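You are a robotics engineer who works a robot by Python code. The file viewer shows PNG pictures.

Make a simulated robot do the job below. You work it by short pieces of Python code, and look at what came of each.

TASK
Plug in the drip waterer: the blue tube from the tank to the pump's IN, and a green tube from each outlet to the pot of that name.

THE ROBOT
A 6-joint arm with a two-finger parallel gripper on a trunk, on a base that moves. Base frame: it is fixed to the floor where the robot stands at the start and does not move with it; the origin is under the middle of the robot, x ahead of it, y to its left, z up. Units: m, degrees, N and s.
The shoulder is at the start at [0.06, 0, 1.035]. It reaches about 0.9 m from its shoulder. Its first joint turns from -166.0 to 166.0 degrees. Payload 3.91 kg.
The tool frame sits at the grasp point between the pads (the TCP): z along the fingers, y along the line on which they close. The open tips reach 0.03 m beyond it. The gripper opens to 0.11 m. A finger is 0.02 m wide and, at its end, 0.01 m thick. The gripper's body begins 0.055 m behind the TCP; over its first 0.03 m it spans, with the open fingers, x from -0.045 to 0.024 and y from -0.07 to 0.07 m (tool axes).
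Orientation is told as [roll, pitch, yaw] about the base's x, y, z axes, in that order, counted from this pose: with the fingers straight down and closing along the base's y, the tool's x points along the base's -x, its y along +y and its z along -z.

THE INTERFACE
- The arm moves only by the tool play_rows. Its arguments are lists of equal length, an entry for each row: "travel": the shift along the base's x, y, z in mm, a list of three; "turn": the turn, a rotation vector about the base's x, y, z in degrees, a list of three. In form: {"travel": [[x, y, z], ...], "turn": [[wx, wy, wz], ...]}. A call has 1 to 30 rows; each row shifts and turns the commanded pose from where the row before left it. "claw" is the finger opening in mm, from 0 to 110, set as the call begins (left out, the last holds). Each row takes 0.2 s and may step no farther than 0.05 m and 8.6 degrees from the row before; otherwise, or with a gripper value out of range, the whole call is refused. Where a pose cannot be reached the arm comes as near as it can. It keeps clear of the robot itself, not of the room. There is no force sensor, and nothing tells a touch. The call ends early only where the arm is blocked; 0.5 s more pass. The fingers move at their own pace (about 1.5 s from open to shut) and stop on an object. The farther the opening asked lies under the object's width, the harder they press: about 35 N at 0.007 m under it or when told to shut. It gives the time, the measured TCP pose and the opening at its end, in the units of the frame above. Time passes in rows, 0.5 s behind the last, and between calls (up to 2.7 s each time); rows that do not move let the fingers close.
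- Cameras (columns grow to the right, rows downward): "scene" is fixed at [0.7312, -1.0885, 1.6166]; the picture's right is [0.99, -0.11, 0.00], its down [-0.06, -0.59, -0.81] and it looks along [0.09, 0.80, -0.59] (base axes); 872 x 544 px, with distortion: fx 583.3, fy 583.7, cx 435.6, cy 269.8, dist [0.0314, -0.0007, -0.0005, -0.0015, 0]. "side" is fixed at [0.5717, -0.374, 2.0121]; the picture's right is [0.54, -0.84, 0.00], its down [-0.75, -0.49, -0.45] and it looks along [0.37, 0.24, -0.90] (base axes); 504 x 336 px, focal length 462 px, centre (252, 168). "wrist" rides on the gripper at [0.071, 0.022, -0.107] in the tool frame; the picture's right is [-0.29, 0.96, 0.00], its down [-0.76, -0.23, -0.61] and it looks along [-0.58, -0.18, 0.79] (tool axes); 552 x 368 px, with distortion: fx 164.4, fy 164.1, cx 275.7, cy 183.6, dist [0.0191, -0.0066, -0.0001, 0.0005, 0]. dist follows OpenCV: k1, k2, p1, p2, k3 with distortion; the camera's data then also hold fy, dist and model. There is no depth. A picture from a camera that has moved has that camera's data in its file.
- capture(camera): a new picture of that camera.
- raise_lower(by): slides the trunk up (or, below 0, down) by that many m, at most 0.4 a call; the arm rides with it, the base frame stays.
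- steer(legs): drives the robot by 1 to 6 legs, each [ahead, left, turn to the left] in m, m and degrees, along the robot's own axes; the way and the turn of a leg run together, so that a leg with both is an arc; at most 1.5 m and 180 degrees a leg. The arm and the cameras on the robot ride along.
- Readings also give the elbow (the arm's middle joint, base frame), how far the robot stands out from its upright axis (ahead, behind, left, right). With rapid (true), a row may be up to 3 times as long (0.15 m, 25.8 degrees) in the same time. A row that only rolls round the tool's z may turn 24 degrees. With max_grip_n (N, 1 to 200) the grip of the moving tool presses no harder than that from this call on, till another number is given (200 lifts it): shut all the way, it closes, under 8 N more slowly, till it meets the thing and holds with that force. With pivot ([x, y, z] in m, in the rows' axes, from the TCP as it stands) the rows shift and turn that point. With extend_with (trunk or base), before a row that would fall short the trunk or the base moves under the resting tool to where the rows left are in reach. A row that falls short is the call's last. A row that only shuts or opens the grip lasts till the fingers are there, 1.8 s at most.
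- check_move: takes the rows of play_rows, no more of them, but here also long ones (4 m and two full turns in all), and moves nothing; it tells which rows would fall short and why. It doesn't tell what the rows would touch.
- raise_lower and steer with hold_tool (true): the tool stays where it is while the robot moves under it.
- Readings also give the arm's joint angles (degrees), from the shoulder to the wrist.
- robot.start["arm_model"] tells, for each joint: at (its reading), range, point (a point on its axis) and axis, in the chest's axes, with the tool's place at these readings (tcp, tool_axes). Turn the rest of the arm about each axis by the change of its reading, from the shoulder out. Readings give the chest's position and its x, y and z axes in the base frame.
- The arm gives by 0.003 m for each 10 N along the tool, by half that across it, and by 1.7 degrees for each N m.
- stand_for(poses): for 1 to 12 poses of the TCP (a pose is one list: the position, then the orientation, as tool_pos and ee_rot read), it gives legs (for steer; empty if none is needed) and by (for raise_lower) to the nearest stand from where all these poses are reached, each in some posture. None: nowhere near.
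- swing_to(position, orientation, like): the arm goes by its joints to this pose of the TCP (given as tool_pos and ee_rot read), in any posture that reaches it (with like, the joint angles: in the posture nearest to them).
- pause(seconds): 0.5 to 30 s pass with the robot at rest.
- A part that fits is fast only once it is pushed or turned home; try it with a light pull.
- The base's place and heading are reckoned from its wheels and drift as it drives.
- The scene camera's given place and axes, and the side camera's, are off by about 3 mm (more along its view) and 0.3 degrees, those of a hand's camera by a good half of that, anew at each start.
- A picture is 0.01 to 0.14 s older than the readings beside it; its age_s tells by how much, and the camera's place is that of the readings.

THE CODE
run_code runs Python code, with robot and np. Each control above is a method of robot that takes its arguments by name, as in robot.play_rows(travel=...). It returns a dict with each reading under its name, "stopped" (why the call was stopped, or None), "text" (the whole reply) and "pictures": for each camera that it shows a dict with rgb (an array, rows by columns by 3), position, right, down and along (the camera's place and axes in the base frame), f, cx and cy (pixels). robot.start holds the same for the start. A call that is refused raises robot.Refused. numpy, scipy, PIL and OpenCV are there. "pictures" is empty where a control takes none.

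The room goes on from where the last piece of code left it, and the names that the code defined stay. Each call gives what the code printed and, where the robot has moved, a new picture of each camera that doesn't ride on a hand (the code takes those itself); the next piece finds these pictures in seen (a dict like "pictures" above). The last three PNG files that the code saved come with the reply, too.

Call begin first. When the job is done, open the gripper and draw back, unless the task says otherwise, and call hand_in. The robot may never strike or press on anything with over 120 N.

Request:
begin()

```text
The code runs in /workdir/runs/start0.
time: 0.0
tool_pos: [0.3193, -0.3054, 1.1647]
ee_rot: [-0.1, 0.0, 0.0]
gripper_width: 0.1099
joint angles: [49.6, 14.8, 0.0, 74.3, 0.0, 90.9, -49.6]
elbow: [0.0992, -0.0481, 1.3956]
trunk travel left (down, up): [-0.475, 0.115]
robot x, y, heading: [0.0027, 0.0002, -0.0]
stands out: [0.374, 0.296, 0.296, 0.375]
chest position: [0.0001, -0.0003, 1.0344]
chest axes: [[1.0, 0.0, -0.0002], [0.0, 1.0, 0.0001], [0.0002, -0.0001, 1.0]]
at 0 s; pictures: scene, side
```

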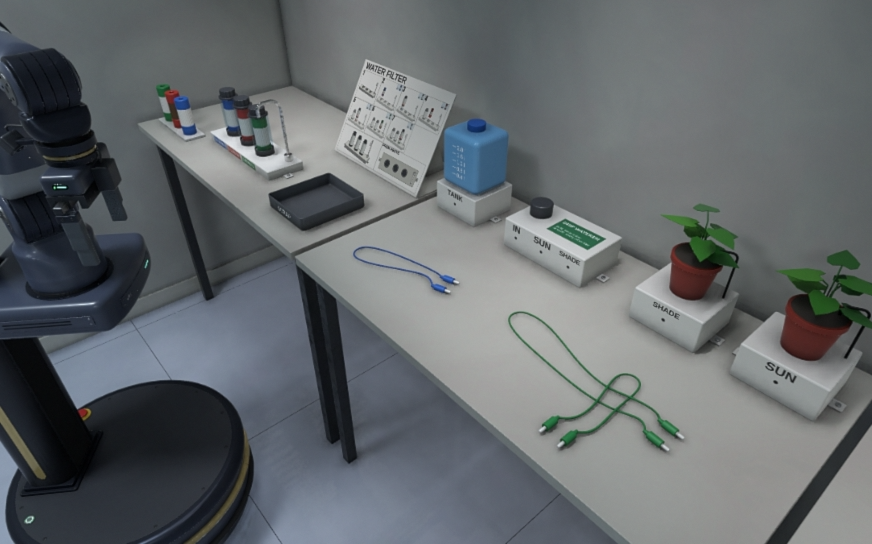

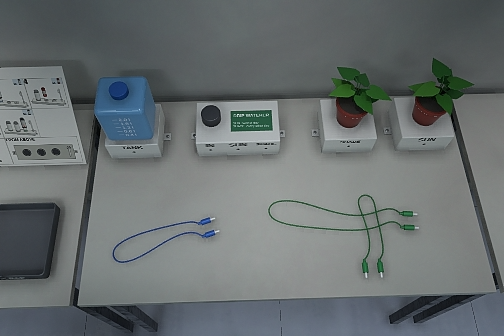

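```python
import numpy as np, cv2
from PIL import Image
s=robot.start
for k,v in s.items():
    if k!='pictures': print(k, v)
for c,p in s['pictures'].items():
    print(c,{k:(v if k!='rgb' else v.shape) for k,v in p.items()})
def up(img,box,sc,name):
    x0,y0,x1,y1=box
    im=Image.fromarray(img[y0:y1,x0:x1]).resize((int((x1-x0)*sc),int((y1-y0)*sc)),Image.BICUBIC); im.save(name)
up(s['pictures']['scene']['rgb'],(330,100,872,480),2.5,'a.png')
up(s['pictures']['side']['rgb'],(60,40,504,320),3,'b.png')
w=robot.capture(camera='wrist'); print(w['text']); 
Image.fromarray(w['pictures']['wrist']['rgb']).save('c.png')
```

```text
stopped None
text time: 0.0
tool_pos: [0.3193, -0.3054, 1.1647]
ee_rot: [-0.1, 0.0, 0.0]
gripper_width: 0.1099
joint angles: [49.6, 14.8, 0.0, 74.3, 0.0, 90.9, -49.6]
elbow: [0.0992, -0.0481, 1.3956]
trunk travel left (down, up): [-0.475, 0.115]
robot x, y, heading: [0.0027, 0.0002, -0.0]
stands out: [0.374, 0.296, 0.296, 0.375]
chest position: [0.0001, -0.0003, 1.0344]
chest axes: [[1.0, 0.0, -0.0002], [0.0, 1.0, 0.0001], [0.0002, -0.0001, 1.0]]
time 0.0
tool_pos [0.3193, -0.3054, 1.1647]
ee_rot [-0.1, 0.0, 0.0]
gripper_width 0.1099
joint angles [49.6, 14.8, 0.0, 74.3, 0.0, 90.9, -49.6]
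elbow [0.0992, -0.0481, 1.3956]
trunk travel left (down, up) [-0.475, 0.115]
robot x, y, heading [0.0027, 0.0002, -0.0]
stands out [0.374, 0.296, 0.296, 0.375]
chest position [0.0001, -0.0003, 1.0344]
chest axes [[1.0, 0.0, -0.0002], [0.0, 1.0, 0.0001], [0.0002, -0.0001, 1.0]]
arm_model {'at': [49.64, 14.81, 0.0, 74.32, 0.0, 90.87, -49.64], 'range': [[-164.0, 164.0], [-84.0, 118.0], [0.0, 0.0], [2.0, 152.0], [-164.0, 164.0], [-115.0, 115.0], [-172.0, 172.0]], 'point': [[0.0598, 0.0001, -0.1655], [0.0598, 0.0001, 0.0002], [0.0778, -0.0211, 0.1058], [0.1012, -0.0486, 0.3598], [0.1711, -0.1309, 0.3314], [0.319, -0.305, 0.3349], [0.319, -0.305, 0.2649]], 'axis': [[0.0002, -0.0001, -1.0], [0.762, 0.6476, 0.0001], [0.0, 0.0, 0.0], [0.762, 0.6476, 0.0001], [0.6475, -0.7619, 0.0154], [0.762, 0.6476, 0.0], [0.0002, -0.0002, -1.0]], 'slides': [False, False, False, False, False, False, False], 'tcp': [0.3191, -0.305, 0.1299], 'tool_axes': [[-1.0, 0.0, -0.0002], [0.0, 1.0, -0.0002], [0.0002, -0.0002, -1.0]]}
scene {'position': array([ 0.7312, -1.0885,  1.6166]), 'right': array([ 0.9943, -0.107 ,  0.    ]), 'down': array([-0.0631, -0.5867, -0.8073]), 'along': array([ 0.0864,  0.8027, -0.5901]), 'f': 583.3, 'cx': 435.6, 'cy': 269.8, 'fy': 583.7, 'dist': array([ 0.0314, -0.0007, -0.0005, -0.0015,  0.    ]), 'model': 'radial', 'age_s': 0.069, 'rgb': (544, 872, 3)}
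wrist {'position': array([ 0.2486, -0.285 ,  1.2708]), 'right': array([2.903e-01, 9.570e-01, 1.000e-04]), 'down': array([ 0.7596, -0.2305,  0.6082]), 'along': array([ 0.582 , -0.1764, -0.7938]), 'f': 164.4, 'cx': 275.7, 'cy': 183.6, 'fy': 164.1, 'dist': array([ 0.0191, -0.0066, -0.0001,  0.0005,  0.    ]), 'model': 'radial', 'age_s': 0.042, 'rgb': (368, 552, 3)}
side {'position': array([ 0.5717, -0.374 ,  2.0121]), 'right': array([ 0.544 , -0.8391,  0.    ]), 'down': array([-0.7513, -0.4871, -0.4453]), 'along': array([ 0.3736,  0.2422, -0.8954]), 'f': 461.6, 'cx': 252.0, 'cy': 168.0, 'age_s': 0.075, 'rgb': (336, 504, 3)}
taken
at 0 s; pictures: a.png, b.png, c.png
```

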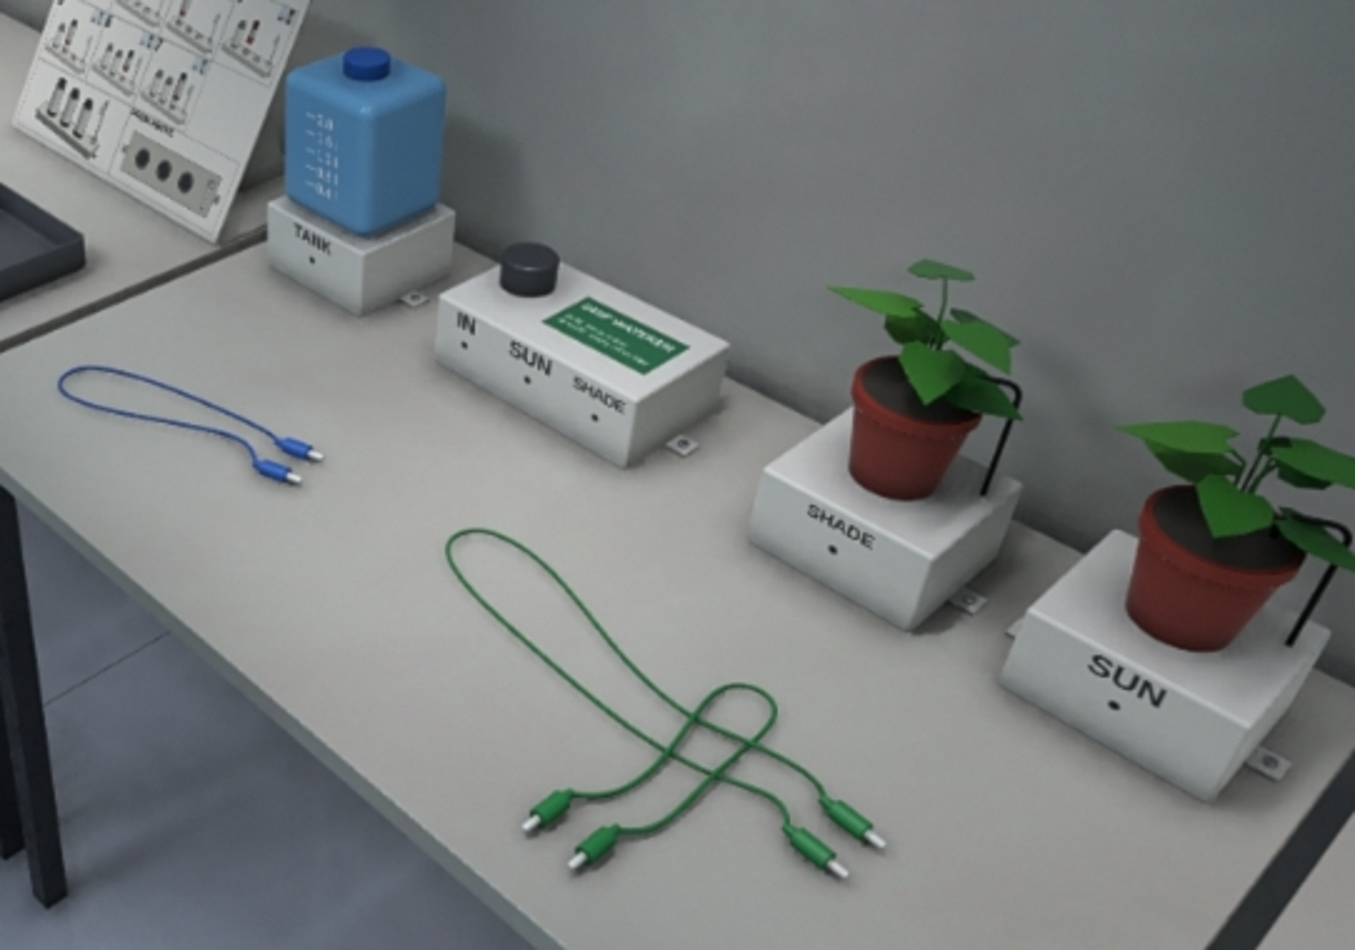

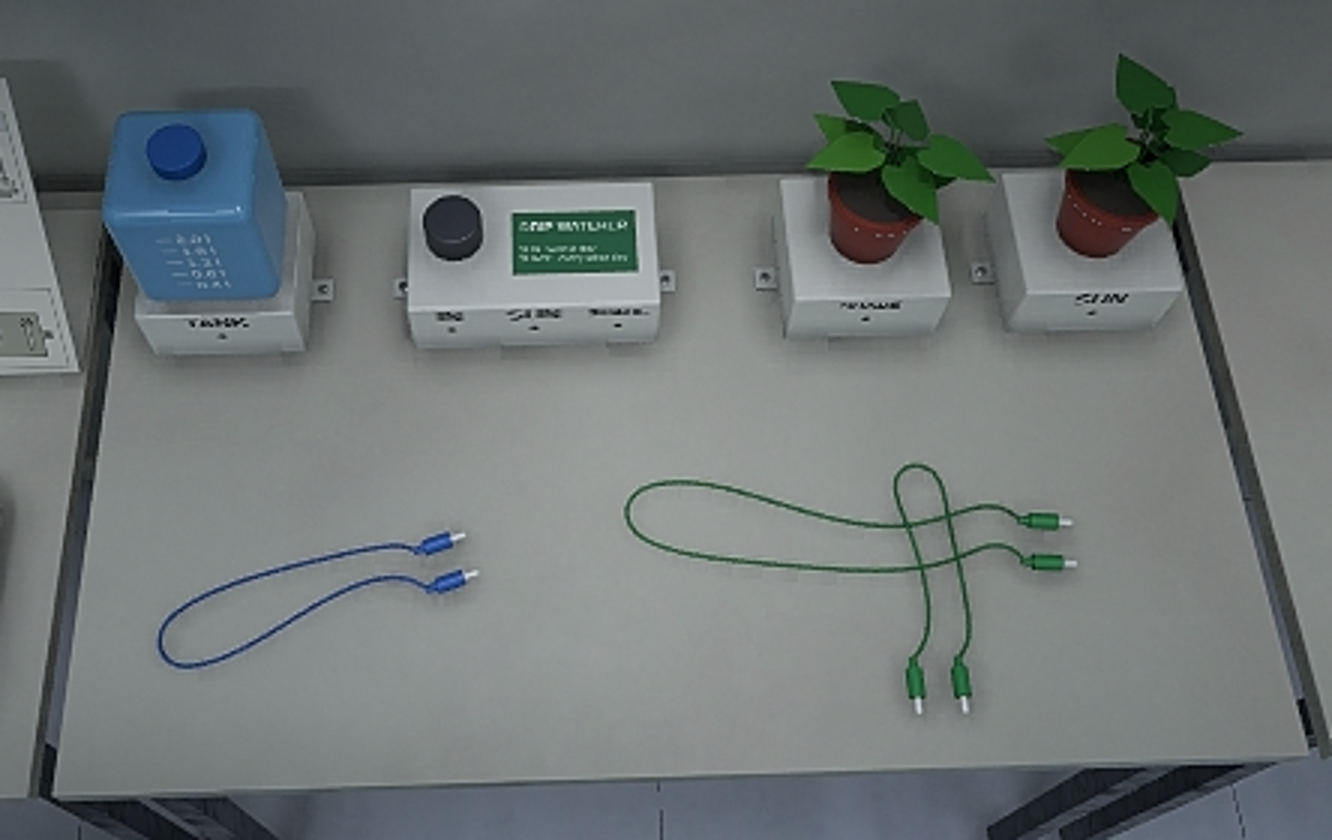

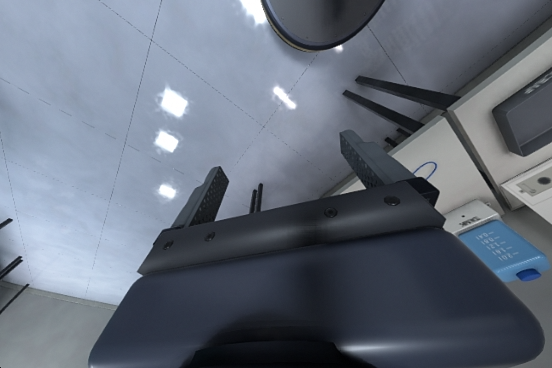

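```python
from scipy.spatial.transform import Rotation as Rot
def Kd(p):
    K=np.array([[p['f'],0,p['cx']],[0,p.get('fy',p['f']),p['cy']],[0,0,1.]])
    d=np.array(p.get('dist',np.zeros(5)),float)
    return K,d
def camR(p):
    R=np.array([p['right'],p['down'],p['along']],float).T
    U,_,Vt=np.linalg.svd(R); return U@Vt
def ray(p,uv):
    K,d=Kd(p)
    n=cv2.undistortPointsIter(np.array([[uv]],float),K,d,None,None,(3,50,1e-10))[0,0]
    v=camR(p)@np.array([n[0],n[1],1.]); return np.array(p['position'],float),v/np.linalg.norm(v)
def proj(p,X):
    K,d=Kd(p); X=np.atleast_2d(X).astype(float)
    c=(X-p['position'])@camR(p)
    return cv2.projectPoints(c,np.zeros(3),np.zeros(3),K,d)[0][:,0].squeeze()
def tri(obs):
    A=np.zeros((3,3));b=np.zeros(3);rs=[]
    for p,uv in obs:
        o,v=ray(p,uv);M=np.eye(3)-np.outer(v,v);A+=M;b+=M@o;rs.append((o,M))
    X=np.linalg.solve(A,b)
    return X,[round(float(np.linalg.norm(M@(X-o))*1000),2) for o,M in rs]
def onz(p,uv,z):
    o,v=ray(p,uv);return o+v*(z-o[2])/v[2]
np.set_printoptions(precision=4,suppress=True,linewidth=150)
S0=s['pictures']['scene'];D0=s['pictures']['side']
a=lambda x,y:(330+(x+.5)/2.5-.5,100+(y+.5)/2.5-.5)
b=lambda x,y:(60+(x+.5)/3-.5,40+(y+.5)/3-.5)
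pts={'tank':((312,260),(222,336)),'in':((464,345),(452,329)),'psun':((527,380),(534,327)),'pshade':((595,418),(618,325)),'shade':((833,549),(866,319)),'sun':((1114,705),(1092,313)),
'b1tip':((322,458),(465,537)),'b2tip':((301,481),(478,573)),'b1':((295,448),(437,544)),'b2':((273,471),(449,581)),
'g1':((848,818),(1043,521)),'g2':((812,851),(1046,563)),'g1tip':((884,846),(1072,522)),'g2tip':((846,876),(1077,564)),
's1':((550,807),(915,680)),'s2':((597,845),(961,679)),'s1tip':((525,829),(920,713)),'s2tip':((571,866),(965,712)),
'pumpTL':((440,297),(407,308)),'pumpTR':((637,402),(660,303)),'pumpBR':((627,466),(655,342)),'pumpTRback':((728,345),(653,183)),
'tankBR':((361,313),(303,350)),'shadeBR':((910,630),(932,334)),'shadeTR':((930,559),(950,296)),'shadeTL':((764,470),(793,299)),'sunTL':((1028,610),(1026,293)),'sunTR':((1246,724),(1184,290))}
P={}
for k,(u,v) in pts.items():
    P[k],e=tri([(S0,a(*u)),(D0,b(*v))]);print(k,P[k],e)
```

```text
tank [0.9235 0.2599 0.8385] [3.77, 3.77]
in [1.0492 0.0776 0.8397] [3.04, 3.04]
psun [1.0949 0.0126 0.8391] [3.47, 3.47]
pshade [ 1.1405 -0.0546  0.8398] [3.4, 3.4]
shade [ 1.2761 -0.2533  0.8422] [3.91, 3.91]
sun [ 1.4013 -0.4344  0.8423] [3.98, 3.98]
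b1tip [ 0.8915 -0.0462  0.808 ] [4.49, 4.49]
b2tip [ 0.8691 -0.0758  0.8068] [3.82, 3.82]
b1 [ 0.8703 -0.0289  0.8086] [3.05, 3.05]
b2 [ 0.8472 -0.0582  0.8068] [2.51, 2.51]
g1 [ 1.1926 -0.4868  0.8111] [2.97, 2.97]
g2 [ 1.1596 -0.5068  0.8058] [3.38, 3.38]
g1tip [ 1.2074 -0.51    0.8092] [3.1, 3.1]
g2tip [ 1.172  -0.5305  0.8094] [3.05, 3.05]
s1 [ 0.9952 -0.4547  0.8083] [2.37, 2.37]
s2 [ 1.0184 -0.4883  0.8074] [2.44, 2.44]
s1tip [ 0.9725 -0.4714  0.8085] [3.25, 3.25]
s2tip [ 0.9949 -0.5039  0.8083] [3.56, 3.56]
pumpTL [1.0305 0.1131 0.8741] [2.86, 2.86]
pumpTR [ 1.1639 -0.0856  0.8774] [3.33, 3.33]
pumpBR [ 1.163  -0.0863  0.8063] [5.79, 5.79]
pumpTRback [ 1.2744 -0.0095  0.88  ] [2.81, 2.81]
tankBR [0.9666 0.2012 0.8048] [5.52, 5.52]
shadeBR [ 1.3203 -0.3126  0.8049] [5.1, 5.1]
shadeTR [ 1.318  -0.3122  0.8797] [3.11, 3.11]
shadeTL [ 1.2378 -0.1886  0.8754] [3.86, 3.86]
sunTL [ 1.3621 -0.3712  0.8781] [3.83, 3.83]
sunTR [ 1.4401 -0.4948  0.8854] [3.12, 3.12]
at 0 s; pictures: none, as the robot has not moved
```

```python
sk=np.array([P[k] for k in ['tank','in','psun','pshade','shade','sun']])
d=np.linalg.svd(sk[:,:2]-sk[:,:2].mean(0))[2][0]; d=d*np.sign(d[1])
TH=np.degrees(np.arctan2(-d[0],d[1]));print('heading',TH)
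RT=Rot.from_euler('z',TH,degrees=True).as_matrix()
T=lambda X:np.asarray(X)@RT
B=lambda U:np.asarray(U)@RT.T
for k in P: print(k,T(P[k]))
for nm,uv in {'FL':(56,795),'FR':(1310,755),'BL':(130,185),'BR':(1180,165)}.items(): print(nm,T(onz(D0,b(*uv),0.802)))
for nm,uv in {'FL':(296,256),'F':(600,528),'leg':(350,460)}.items(): print(nm,T(onz(S0,uv,0.802 if nm!='leg' else 0)))
up(S0['rgb'],(530,350,700,470),7,'a.png')
up(D0['rgb'],(330,180,440,290),9,'b.png')
up(S0['rgb'],(0,0,330,544),2,'c.png')
```

```text
heading 34.505855186887565
tank [ 0.9083 -0.309   0.8385]
in [ 0.9086 -0.5304  0.8397]
psun [ 0.9094 -0.6099  0.8391]
pshade [ 0.9089 -0.6911  0.8398]
shade [ 0.9081 -0.9317  0.8422]
sun [ 0.9087 -1.1518  0.8423]
b1tip [ 0.7085 -0.5431  0.808 ]
b2tip [ 0.6732 -0.5548  0.8068]
b1 [ 0.7008 -0.5168  0.8086]
b2 [ 0.6652 -0.5279  0.8068]
g1 [ 0.707  -1.0768  0.8111]
g2 [ 0.6685 -1.0745  0.8058]
g1tip [ 0.7061 -1.1043  0.8092]
g2tip [ 0.6653 -1.1011  0.8094]
s1 [ 0.5626 -0.9385  0.8083]
s2 [ 0.5627 -0.9793  0.8074]
s1tip [ 0.5344 -0.9393  0.8085]
s2tip [ 0.5344 -0.9788  0.8083]
pumpTL [ 0.9132 -0.4906  0.8741]
pumpTR [ 0.9107 -0.7299  0.8774]
pumpBR [ 0.9095 -0.73    0.8063]
pumpTRback [ 1.0448 -0.7298  0.88  ]
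tankBR [ 0.9106 -0.3818  0.8048]
shadeBR [ 0.911  -1.0055  0.8049]
shadeTR [ 0.9093 -1.0039  0.8797]
shadeTL [ 0.9132 -0.8566  0.8754]
sunTL [ 0.9122 -1.0775  0.8781]
sunTR [ 0.9065 -1.2236  0.8854]
FL [ 0.4834 -0.1948  0.802 ]
FR [ 0.4879 -1.2699  0.802 ]
BL [ 1.1083 -0.1849  0.802 ]
BR [ 1.1038 -1.2941  0.802 ]
FL [ 0.4907 -0.2007  0.802 ]
F [ 0.4771 -1.1101  0.802 ]
leg [ 0.5368 -0.2445  0.    ]
at 0 s; pictures: a.png, b.png, c.png
```

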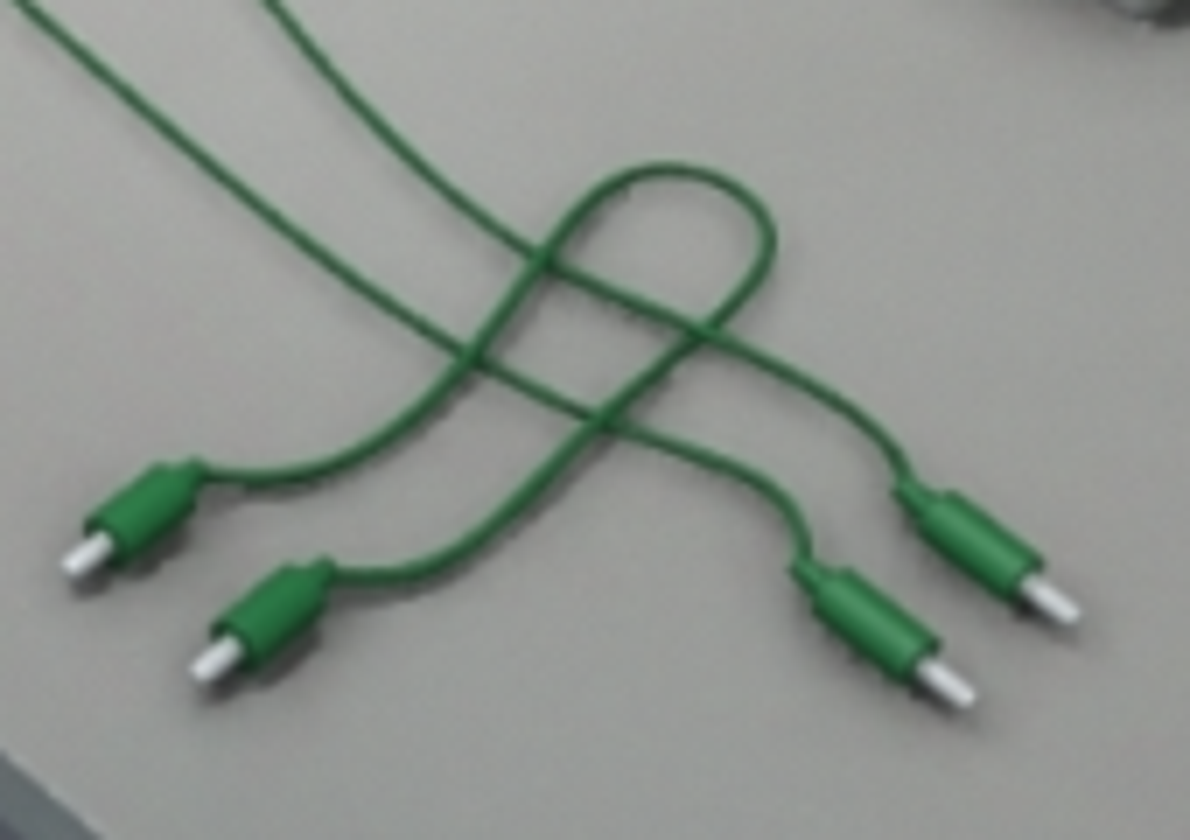

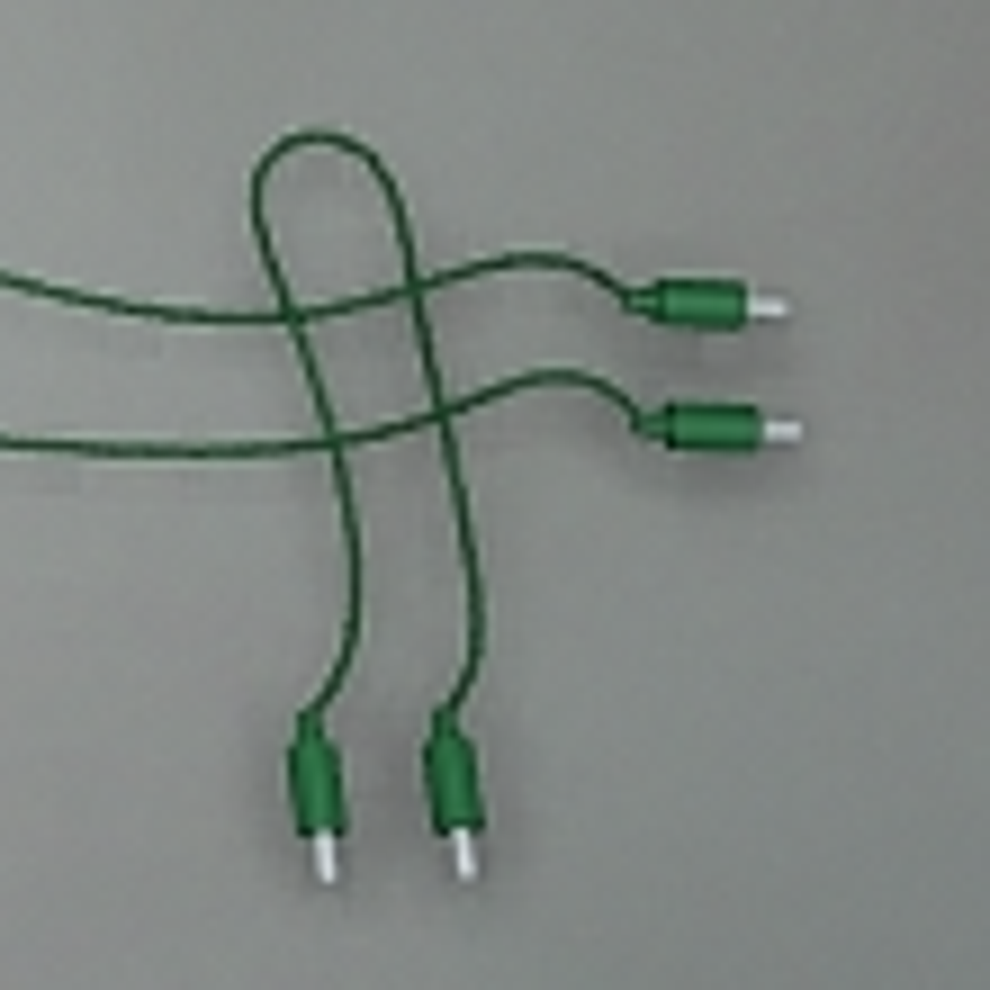

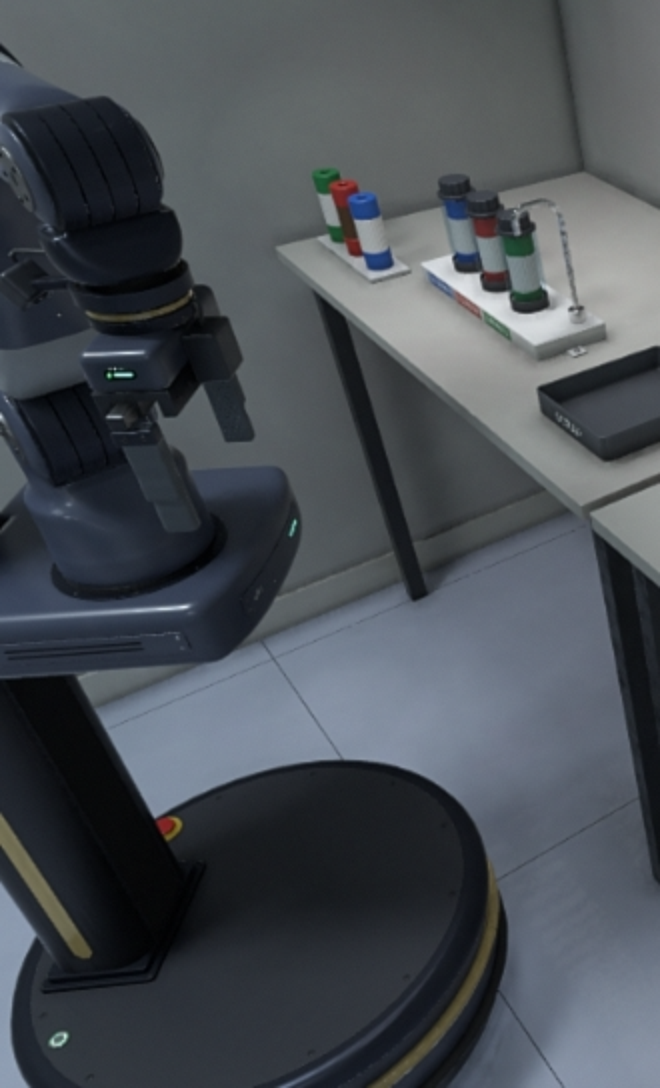

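```python
R0=np.diag([-1.,1,-1])
def Rof(e): return Rot.from_euler('xyz',e,degrees=True).as_matrix()@R0
def eof(R): return Rot.from_matrix(R@R0).as_euler('xyz',degrees=True)
last=s
def show(r):
    global last; last=r
    print('t',r['time'],'stop',r['stopped'],'T',T(r['tool_pos']),'rot',np.array(r['ee_rot'])-[0,0,TH],'w',r['gripper_width'],'q',r['joint angles'])
r=robot.steer(legs=[[0,0,TH],[0.0,-0.5,0],[0.14,0,0]]);show(r);print(r['text'])
```

```text
t 5.5 stop None T [ 0.4717 -0.788   1.1646] rot [0.     0.1    1.4941] w 0.1099 q [49.7, 14.8, 0.0, 74.3, 0.0, 90.9, -49.7]
time: 5.5
tool_pos: [0.8351, -0.3821, 1.1646]
ee_rot: [0.0, 0.1, 36.0]
gripper_width: 0.1099
joint angles: [49.7, 14.8, 0.0, 74.3, 0.0, 90.9, -49.7]
elbow: [0.5065, -0.3041, 1.3943]
trunk travel left (down, up): [-0.475, 0.115]
robot x, y, heading: [0.3956, -0.3222, 36.0]
stands out: [0.373, 0.296, 0.296, 0.375]
chest position: [0.3967, -0.3228, 1.0349]
chest axes: [[0.8085, 0.5885, 0.0003], [-0.5885, 0.8085, 0.0001], [-0.0002, -0.0003, 1.0]]
at 6 s; pictures: scene, side
```

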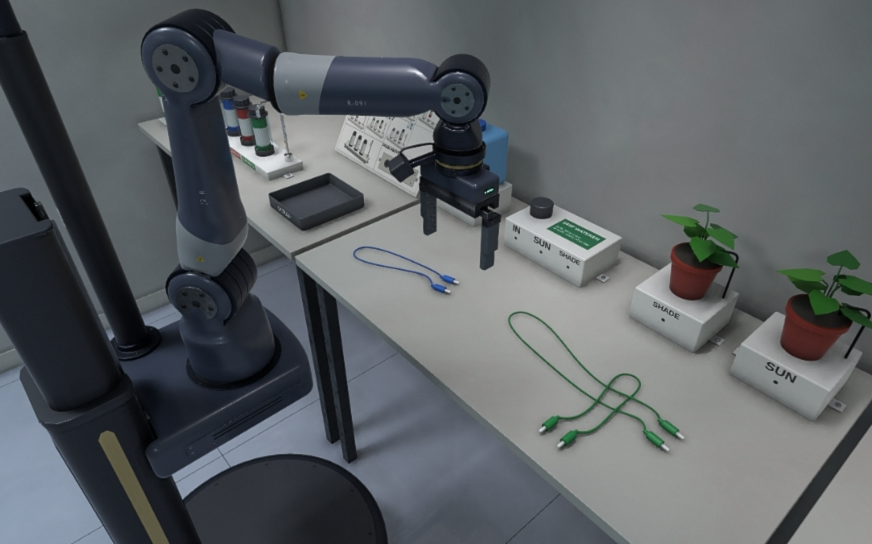

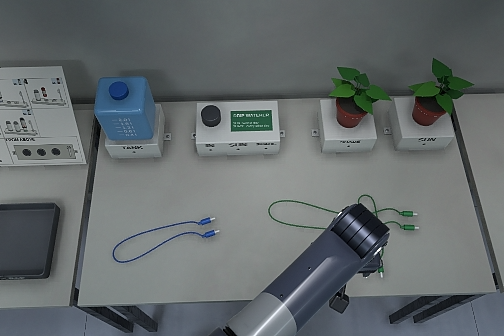

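```python
def RTool(pitch=0,yaw=0,roll=0):   # table frame angles; pitch>0: fingers lean forward
    return RT@Rot.from_euler('xyz',[roll,-pitch,yaw],degrees=True).as_matrix()@R0
cmd={'p':np.array(last['tool_pos'],float),'R':Rof(last['ee_rot'])}
def sync(r=None):
    r=r or last
    cmd['p']=np.array(r['tool_pos'],float);cmd['R']=Rof(r['ee_rot'])
def rows_to(p,R,mm=30,deg=6,p0=None,R_0=None):
    p0=cmd['p'] if p0 is None else p0; R_0=cmd['R'] if R_0 is None else R_0
    dp=(p-p0)*1000; w=Rot.from_matrix(R@R_0.T).as_rotvec(degrees=True)
    n=int(max(1,np.ceil(np.linalg.norm(dp)/mm),np.ceil(np.linalg.norm(w)/deg)))
    return [list(map(float,dp/n))]*n,[list(map(float,w/n))]*n
def go(U=None,R=None,mm=30,deg=6,quiet=False,**kw):
    p=cmd['p'] if U is None else B(U); R=cmd['R'] if R is None else R
    tr,tu=rows_to(p,R,mm,deg)
    for i in range(0,len(tr),30):
        r=robot.play_rows(travel=tr[i:i+30],turn=tu[i:i+30],**kw)
        if r['stopped']:
            show(r);sync(r);print(r['text']);raise RuntimeError('stopped')
    cmd['p']=p.copy();cmd['R']=R.copy()
    global last; last=r
    if not quiet:
        show(r);print('   err mm',T(np.array(r['tool_pos'])-p)*1000,'deg',T(Rot.from_matrix(Rof(r['ee_rot'])@R.T).as_rotvec(degrees=True)))
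    return r
def chk(U,R):
    tr,tu=rows_to(B(U),R,150,25)
    print(robot.check_move(travel=tr,turn=tu)['text'])
W={}
def snap(name,save=None,box=None,sc=2):
    r=robot.capture(camera='wrist');p=r['pictures']['wrist'];p=dict(p);p['tp']=np.array(last['tool_pos']);p['tR']=Rof(last['ee_rot']);W[name]=p
    if save: up(p['rgb'],box or (0,0,552,368),sc,save)
    return p
chk([0.65,-0.53,1.0],RTool(30))
r=go([0.65,-0.53,1.0],RTool(30))
print(list(r.keys()), list(r['pictures'].keys()))
p=snap('o1','a.png',sc=2.5)
```

```text
every row is in reach
t 8.8 stop None T [ 0.6514 -0.5279  1.0002] rot [  0.1    -30.1     -0.1059] w 0.1099 q [8.1, 17.9, 0.0, 106.0, 7.4, 26.4, -12.2]
   err mm [1.3679 2.1388 0.2   ] deg [ 0.0865 -0.1001 -0.0558]
['stopped', 'text', 'time', 'tool_pos', 'ee_rot', 'gripper_width', 'joint angles', 'elbow', "joints allow a turn about the tool's z of", 'trunk travel left (down, up)', 'robot x, y, heading', 'stands out', 'chest position', 'chest axes', 'pictures'] []
at 9 s; pictures: scene, side, a.png
```

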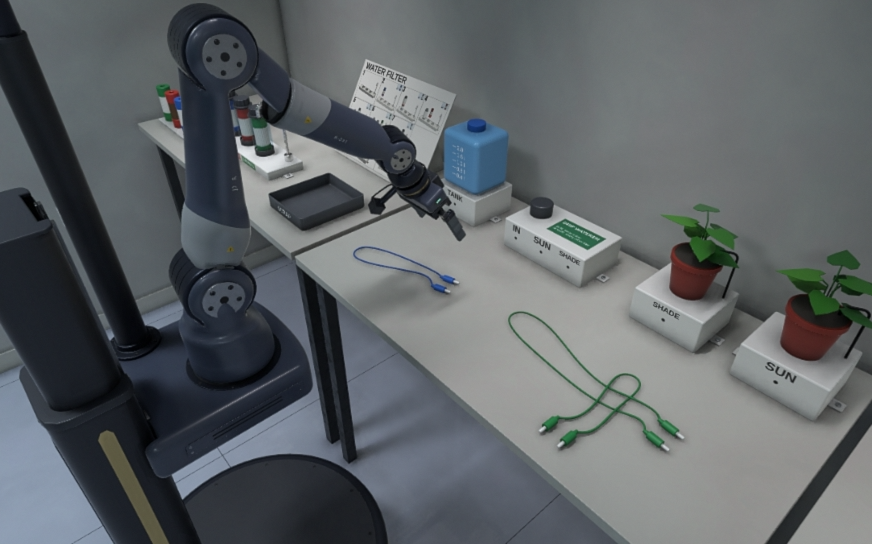

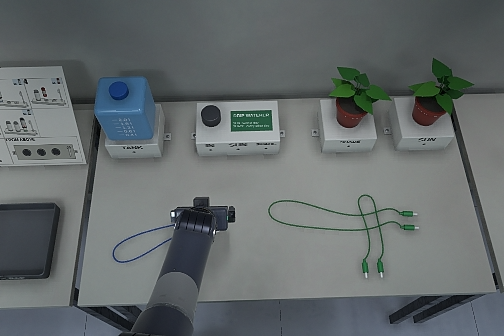

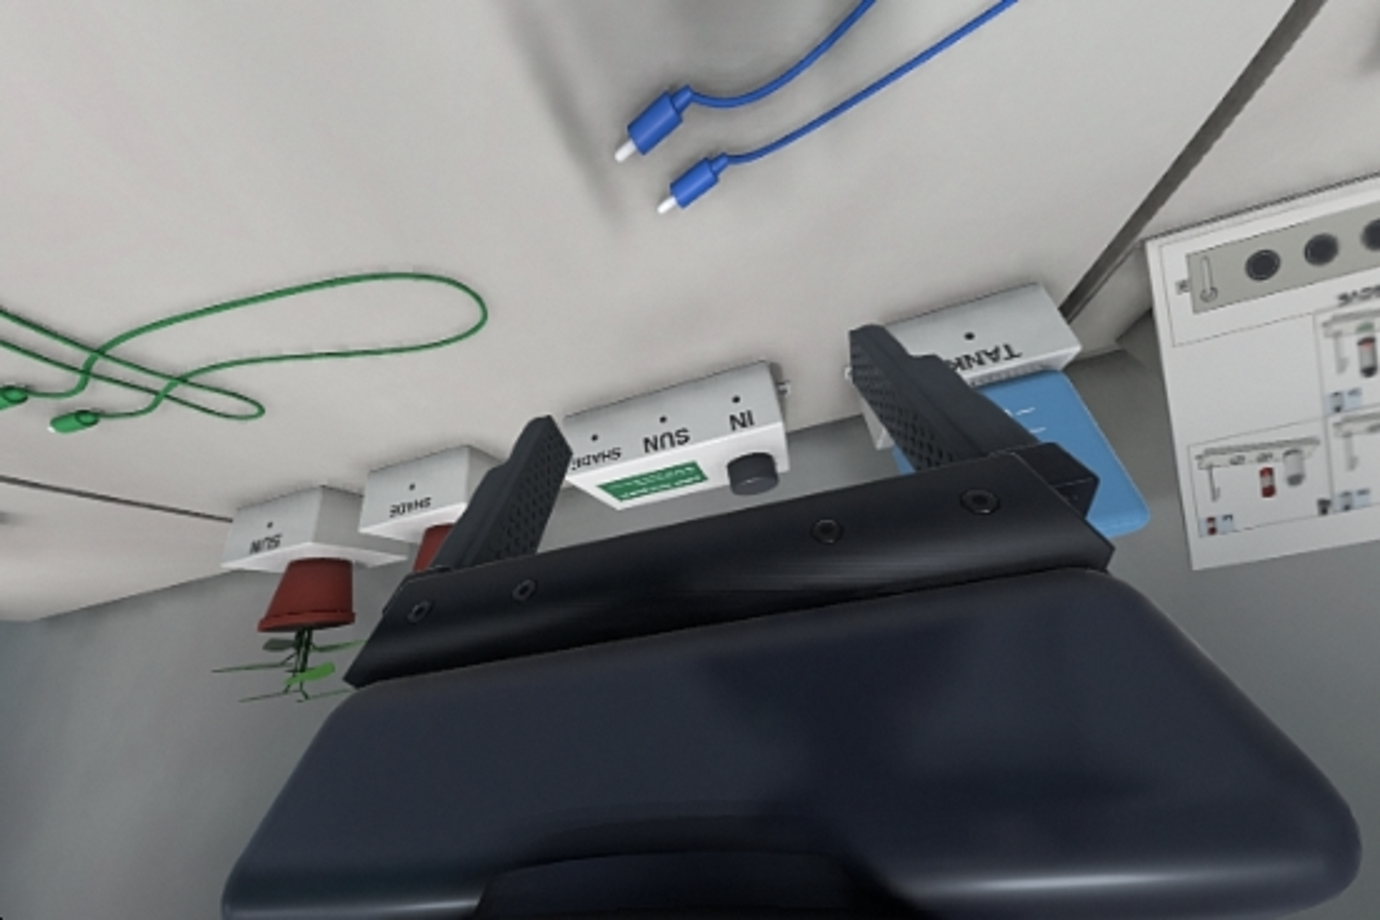

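```python
views={'v1':([0.78,-0.53,0.93],RTool(30)),'v2':([0.83,-0.56,0.89],RTool(25,0)),'v3':([0.82,-0.50,0.89],RTool(20,-30)),'v4':([0.82,-0.45,0.90],RTool(20,30)),
'v5':([0.80,-0.33,0.89],RTool(28,0)),'v6':([0.80,-0.37,0.92],RTool(15,-20)),'v7':([0.72,-0.45,0.90],RTool(25,0))}
for k,(U,R) in views.items():
    go(U,R);snap(k)
def sheet(names,fn,cols=2,sc=1.3,box=(0,0,552,300)):
    ims=[cv2.resize(np.ascontiguousarray(W[n]['rgb'][box[1]:box[3],box[0]:box[2]]),None,fx=sc,fy=sc,interpolation=cv2.INTER_CUBIC) for n in names]
    while len(ims)%cols: ims.append(np.zeros_like(ims[0]))
    Image.fromarray(np.vstack([np.hstack(ims[i:i+cols]) for i in range(0,len(ims),cols)])).save(fn)
sheet(list(views),'a.png')
for k in views:
    p=W[k];print(k,p['tR'].T@(p['position']-p['tp']),Rot.from_matrix(p['tR'].T@camR(p)).as_rotvec(degrees=True),p['age_s'])
```

```text
t 10.4 stop None T [ 0.7809 -0.5313  0.9309] rot [  0.1    -30.      -0.1059] w 0.1099 q [6.6, 41.2, 0.0, 84.4, 6.2, 24.5, -10.0]
   err mm [ 0.8817 -1.3419  0.9   ] deg [ 0.0866 -0.0001 -0.0559]
t 12.1 stop None T [ 0.8306 -0.5605  0.8918] rot [  0.     -25.3     -0.1059] w 0.1099 q [9.1, 52.7, 0.0, 68.9, 6.0, 33.5, -11.8]
   err mm [ 0.5883 -0.5364  1.8   ] deg [-0.0003 -0.3    -0.1059]
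t 13.8 stop None T [ 0.8203 -0.5005  0.8905] rot [  0.     -20.2    -29.9059] w 0.1099 q [-0.9, 53.7, 0.0, 65.7, -15.3, 44.4, 41.8]
   err mm [ 0.2643 -0.5312  0.5   ] deg [-0.0999 -0.1733  0.0941]
t 16.9 stop None T [ 0.8197 -0.4518  0.9001] rot [ -0.2    -20.2     29.7941] w 0.1099 q [1.2, 52.6, 0.0, 65.7, 13.8, 44.7, -37.9]
   err mm [-0.3457 -1.8149  0.1   ] deg [-0.0631 -0.267  -0.2746]
t 18.6 stop None T [ 0.7996 -0.3298  0.8917] rot [ -0.2    -28.       0.0941] w 0.1099 q [-16.1, 50.7, 0.0, 73.9, -17.0, 29.6, 30.5]
   err mm [-0.4374  0.2402  1.7   ] deg [-0.1766 -0.0001  0.0003]
t 19.8 stop None T [ 0.7998 -0.3707  0.9212] rot [ -0.1    -15.     -19.9059] w 0.1099 q [-12.5, 51.6, 0.0, 62.5, -10.3, 53.8, 39.2]
   err mm [-0.1882 -0.7044  1.2   ] deg [-0.0908  0.033   0.0683]
t 21.1 stop None T [ 0.7175 -0.4512  0.9012] rot [  0.     -25.3     -0.1059] w 0.1099 q [-3.4, 38.3, 0.0, 95.0, -5.6, 21.4, 9.7]
   err mm [-2.496 -1.248  1.2  ] deg [-0.0003 -0.3    -0.1059]
v1 [ 0.0737  0.0202 -0.1061] [-25.6853 -34.7484 102.5816] 0.033
v2 [ 0.0712  0.0203 -0.1064] [-25.7592 -34.5991 102.489 ] 0.035
v3 [ 0.0697  0.0202 -0.1061] [-25.8263 -34.6926 102.4785] 0.021
v4 [ 0.0714  0.02   -0.1068] [-25.6807 -34.5918 102.5008] 0.042
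v5 [ 0.0708  0.0201 -0.1061] [-25.7855 -34.6956 102.4622] 0.027
v6 [ 0.0705  0.0211 -0.107 ] [-25.8124 -34.7318 102.7252] 0.029
v7 [ 0.0707  0.0192 -0.1065] [-25.9341 -34.6406 102.5419] 0.048
at 21 s; pictures: scene, side, a.png
```

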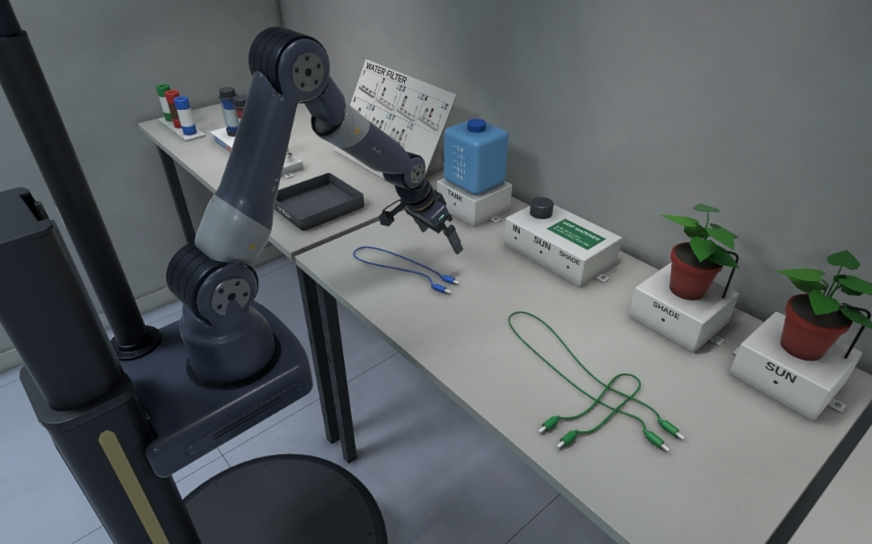

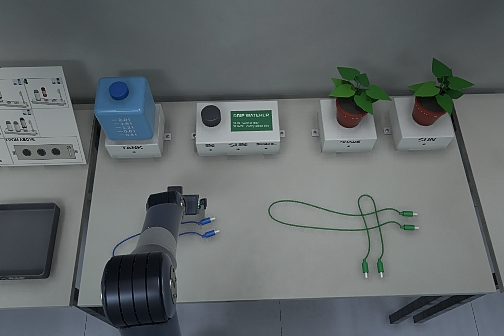

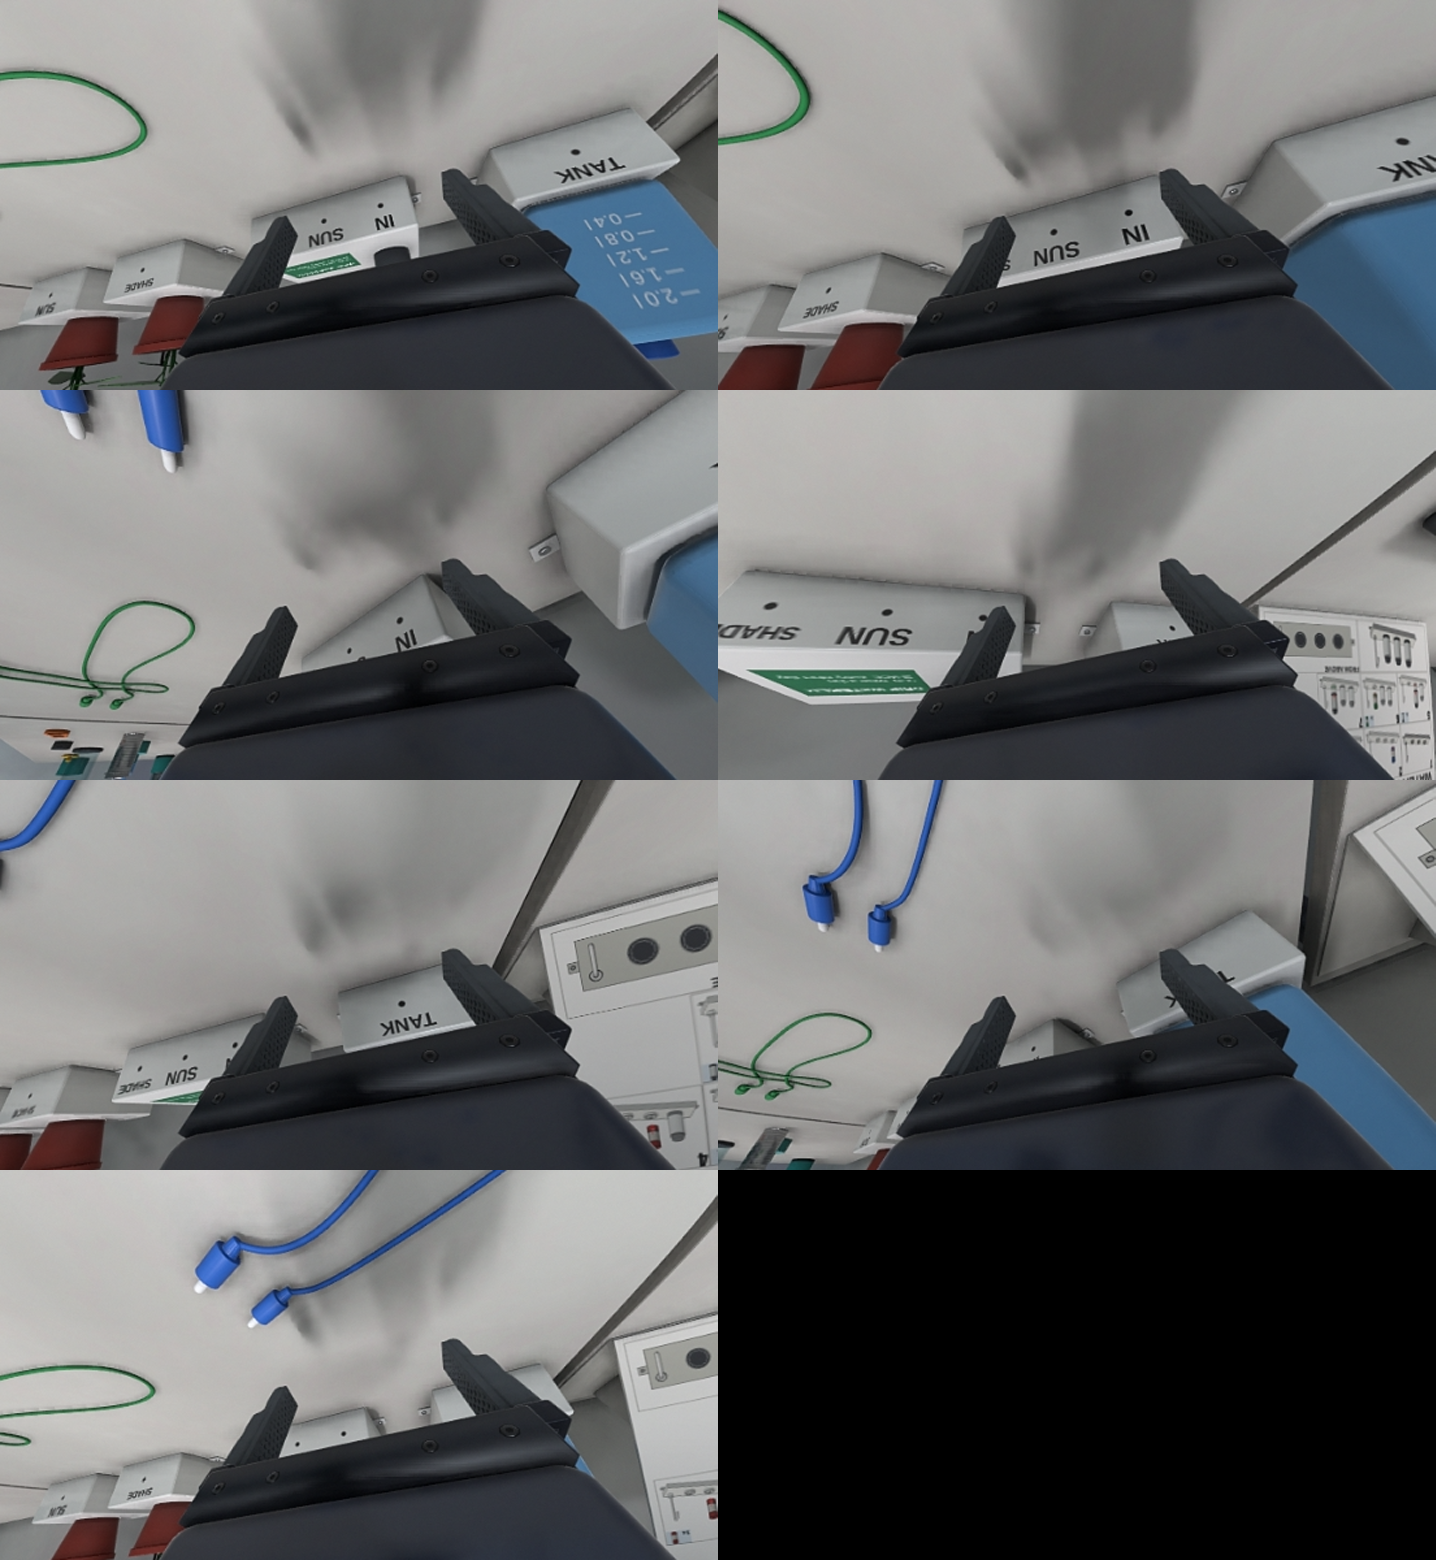

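```python
from scipy.optimize import least_squares
def blob(p,uv,rad=5):
    g=p['rgb'].astype(float).mean(2)
    x,y=uv
    gs=cv2.GaussianBlur(g,(0,0),1.0)
    x0,y0=int(round(x)),int(round(y))
    sub=gs[y0-3:y0+4,x0-3:x0+4];j,i=np.unravel_index(sub.argmin(),sub.shape);x,y=x0-3+i,y0-3+j
    for it in range(3):
        x0,y0=int(round(x)),int(round(y));R=rad+2
        sub=g[y0-R:y0+R+1,x0-R:x0+R+1];yy,xx=np.mgrid[y0-R:y0+R+1,x0-R:x0+R+1]
        rr=np.hypot(xx-x,yy-y);bg=np.median(sub[(rr>rad-0.5)&(rr<rad+1.5)])
        w=np.clip(bg*0.9-sub,0,None)*(rr<=rad-0.5)
        x,y=(w*xx).sum()/w.sum(),(w*yy).sum()/w.sum()
    return np.array([x,y])
f=lambda x,y,c,r_:((x-718*c+.5)/1.3-.5,(y-390*r_+.5)/1.3-.5)
obs=[('o1','tank',(969/2.5,336/2.5)),('o1','in',(736/2.5,399/2.5)),('o1','psun',(662/2.5,419/2.5)),('o1','pshade',(595/2.5,437/2.5)),('o1','shade',(412/2.5,487/2.5)),('o1','sun',(269/2.5,524/2.5)),
('v1','tank',f(575,152,0,0)),('v1','in',f(380,205,0,0)),('v1','psun',f(324,220,0,0)),('v1','shade',f(142,270,0,0)),('v1','sun',f(52,295,0,0)),
('v2','tank',f(1402,141,1,0)),('v2','in',f(1129,212,1,0)),('v2','psun',f(1053,232,1,0)),('v2','shade',f(828,289,1,0)),
('v3','in',f(399,620,0,1)),('v3','psun',f(349,650,0,1)),
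('v4','pshade',f(770,605,1,1)),('v4','psun',f(887,612,1,1)),
('v5','tank',f(402,1003,0,2)),('v5','psun',f(184,1057,0,2)),('v5','pshade',f(140,1068,0,2)),
('v7','in',f(343,1433,0,3)),('v7','psun',f(297,1444,0,3)),('v7','shade',f(143,1479,0,3)),('v7','sun',f(63,1497,0,3))]
OB=[(v,k,blob(W[v],uv,6 if (v,k) in [('v2','tank'),('v4','pshade'),('v4','psun')] else 4 if k in('shade','sun') or v in('o1','v7') else 5)) for v,k,uv in obs]
for k in ['tank','in','psun','pshade','shade','sun']:
    o=[(W[v],uv) for v,kk,uv in OB if kk==k];X,e=tri(o);print(k,T(X),e)
for k,(U,R) in views.items():
    p=W[k];print(k,R.T@(p['position']-B(U)),Rot.from_matrix(R.T@camR(p)).as_rotvec(degrees=True))
```

```text
tank [ 0.906  -0.3026  0.8396] [1.3, 1.17, 0.75, 0.76]
in [ 0.9074 -0.5231  0.8407] [0.78, 1.7, 0.87, 1.13, 0.72]
psun [ 0.9093 -0.6034  0.8401] [0.67, 1.75, 1.01, 1.11, 0.87, 0.72, 0.6]
pshade [ 0.9104 -0.6841  0.84  ] [0.17, 0.89, 0.77]
shade [ 0.9117 -0.9236  0.8405] [0.51, 1.77, 0.67, 0.75]
sun [ 0.912  -1.1403  0.8413] [0.74, 1.32, 0.87]
v1 [ 0.0725  0.0189 -0.1065] [-25.6962 -34.7369 102.6863]
v2 [ 0.0704  0.02   -0.1074] [-25.9821 -34.8781 102.5243]
v3 [ 0.0694  0.0198 -0.1061] [-26.0524 -34.7753 102.3808]
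v4 [ 0.0728  0.0194 -0.1069] [-25.6346 -35.0287 102.5577]
v5 [ 0.0704  0.0206 -0.1078] [-25.6985 -34.8044 102.3249]
v6 [ 0.0702  0.0204 -0.1082] [-25.782  -34.7685 102.6105]
v7 [ 0.0729  0.0181 -0.1083] [-26.1572 -34.9196 102.5767]
at 21 s; pictures: none, as the robot has not moved
```

```python
r=robot.capture(camera='wrist');print(r.keys())
for i in range(3):
    r=robot.pause(seconds=0.5);last=r;p=snap('t%d'%i);print(T(r['tool_pos']),r['ee_rot'],r['robot x, y, heading'],r['chest position'],T(p['position']),blob(p,OB[-4][2],4))
for i in range(4):
    r=robot.play_rows(travel=[[0,0,0]],turn=[[0,0,0]]);last=r;p=snap('t%d'%i);print(T(r['tool_pos']),r['ee_rot'],r['robot x, y, heading'],r['chest position'],T(p['position']),blob(p,OB[-4][2],4))
for i in range(4):
    r=robot.play_rows(travel=[[0,0,5],[0,0,-5],[0,0,0]],turn=[[0,0,0]]*3);last=r;p=snap('t%d'%i);print(T(r['tool_pos']),r['ee_rot'],r['robot x, y, heading'],r['chest position'],T(p['position']),blob(p,OB[-4][2],4))
print(r['text'])
```

```text
dict_keys(['stopped', 'text', 'taken', 'pictures'])
[ 0.7182 -0.4505  0.9002] [0.0, -25.3, 34.3] [0.3957, -0.3222, 36.0] [0.3981, -0.3213, 1.0349] [ 0.6088 -0.4326  0.9649] [263.7151 202.7479]
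[ 0.7183 -0.4507  0.9005] [0.0, -25.3, 34.3] [0.3957, -0.3222, 36.0] [0.3981, -0.3213, 1.0349] [ 0.609  -0.4327  0.9652] [263.8842 202.5467]
[ 0.7183 -0.4507  0.9005] [0.0, -25.3, 34.3] [0.3957, -0.3222, 36.0] [0.3981, -0.3213, 1.0349] [ 0.6089 -0.4327  0.9651] [263.8663 202.553 ]
[ 0.7183 -0.4507  0.9005] [0.0, -25.3, 34.3] [0.3957, -0.3222, 36.0] [0.3981, -0.3213, 1.0349] [ 0.6089 -0.4327  0.9651] [263.8795 202.5599]
[ 0.7183 -0.4507  0.9005] [0.0, -25.3, 34.3] [0.3957, -0.3222, 36.0] [0.3981, -0.3213, 1.0349] [ 0.6089 -0.4327  0.9651] [263.8791 202.5736]
[ 0.7183 -0.4507  0.9005] [0.0, -25.3, 34.3] [0.3957, -0.3222, 36.0] [0.3981, -0.3213, 1.0349] [ 0.6089 -0.4327  0.9651] [263.8793 202.573 ]
[ 0.7183 -0.4507  0.9005] [0.0, -25.3, 34.3] [0.3957, -0.3222, 36.0] [0.3981, -0.3213, 1.0349] [ 0.6089 -0.4327  0.9651] [263.8718 202.5608]
[ 0.7201 -0.4511  0.8986] [0.0, -25.3, 34.3] [0.3957, -0.3222, 36.0] [0.3981, -0.3213, 1.0349] [ 0.609  -0.4309  0.9665] [263.4569 202.925 ]
[ 0.7201 -0.45    0.8997] [0.0, -25.3, 34.3] [0.3957, -0.3222, 36.0] [0.3981, -0.3213, 1.0349] [ 0.6098 -0.4306  0.965 ] [263.0562 203.0882]
[ 0.7204 -0.4497  0.8998] [0.0, -25.3, 34.3] [0.3957, -0.3222, 36.0] [0.3981, -0.3213, 1.0349] [ 0.6101 -0.4303  0.9652] [262.905  202.9223]
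[ 0.7213 -0.4495  0.9001] [0.0, -25.3, 34.3] [0.3957, -0.3222, 36.0] [0.3981, -0.3213, 1.0349] [ 0.6109 -0.4294  0.9661] [262.6073 202.6754]
time: 27.4
tool_pos: [0.849, 0.0382, 0.9001]
ee_rot: [0.0, -25.3, 34.3]
gripper_width: 0.1099
joint angles: [-3.7, 38.6, 0.0, 94.5, -6.0, 21.7, 10.4]
elbow: [0.6029, -0.1584, 1.3381]
joints allow a turn about the tool's z of: [160.0, -180.0]
trunk travel left (down, up): [-0.475, 0.115]
robot x, y, heading: [0.3957, -0.3222, 36.0]
stands out: [0.599, 0.296, 0.296, 0.296]
chest position: [0.3981, -0.3213, 1.0349]
chest axes: [[0.8085, 0.5885, -0.0009], [-0.5885, 0.8085, -0.0005], [0.0004, 0.001, 1.0]]
at 27 s; pictures: scene, side
```

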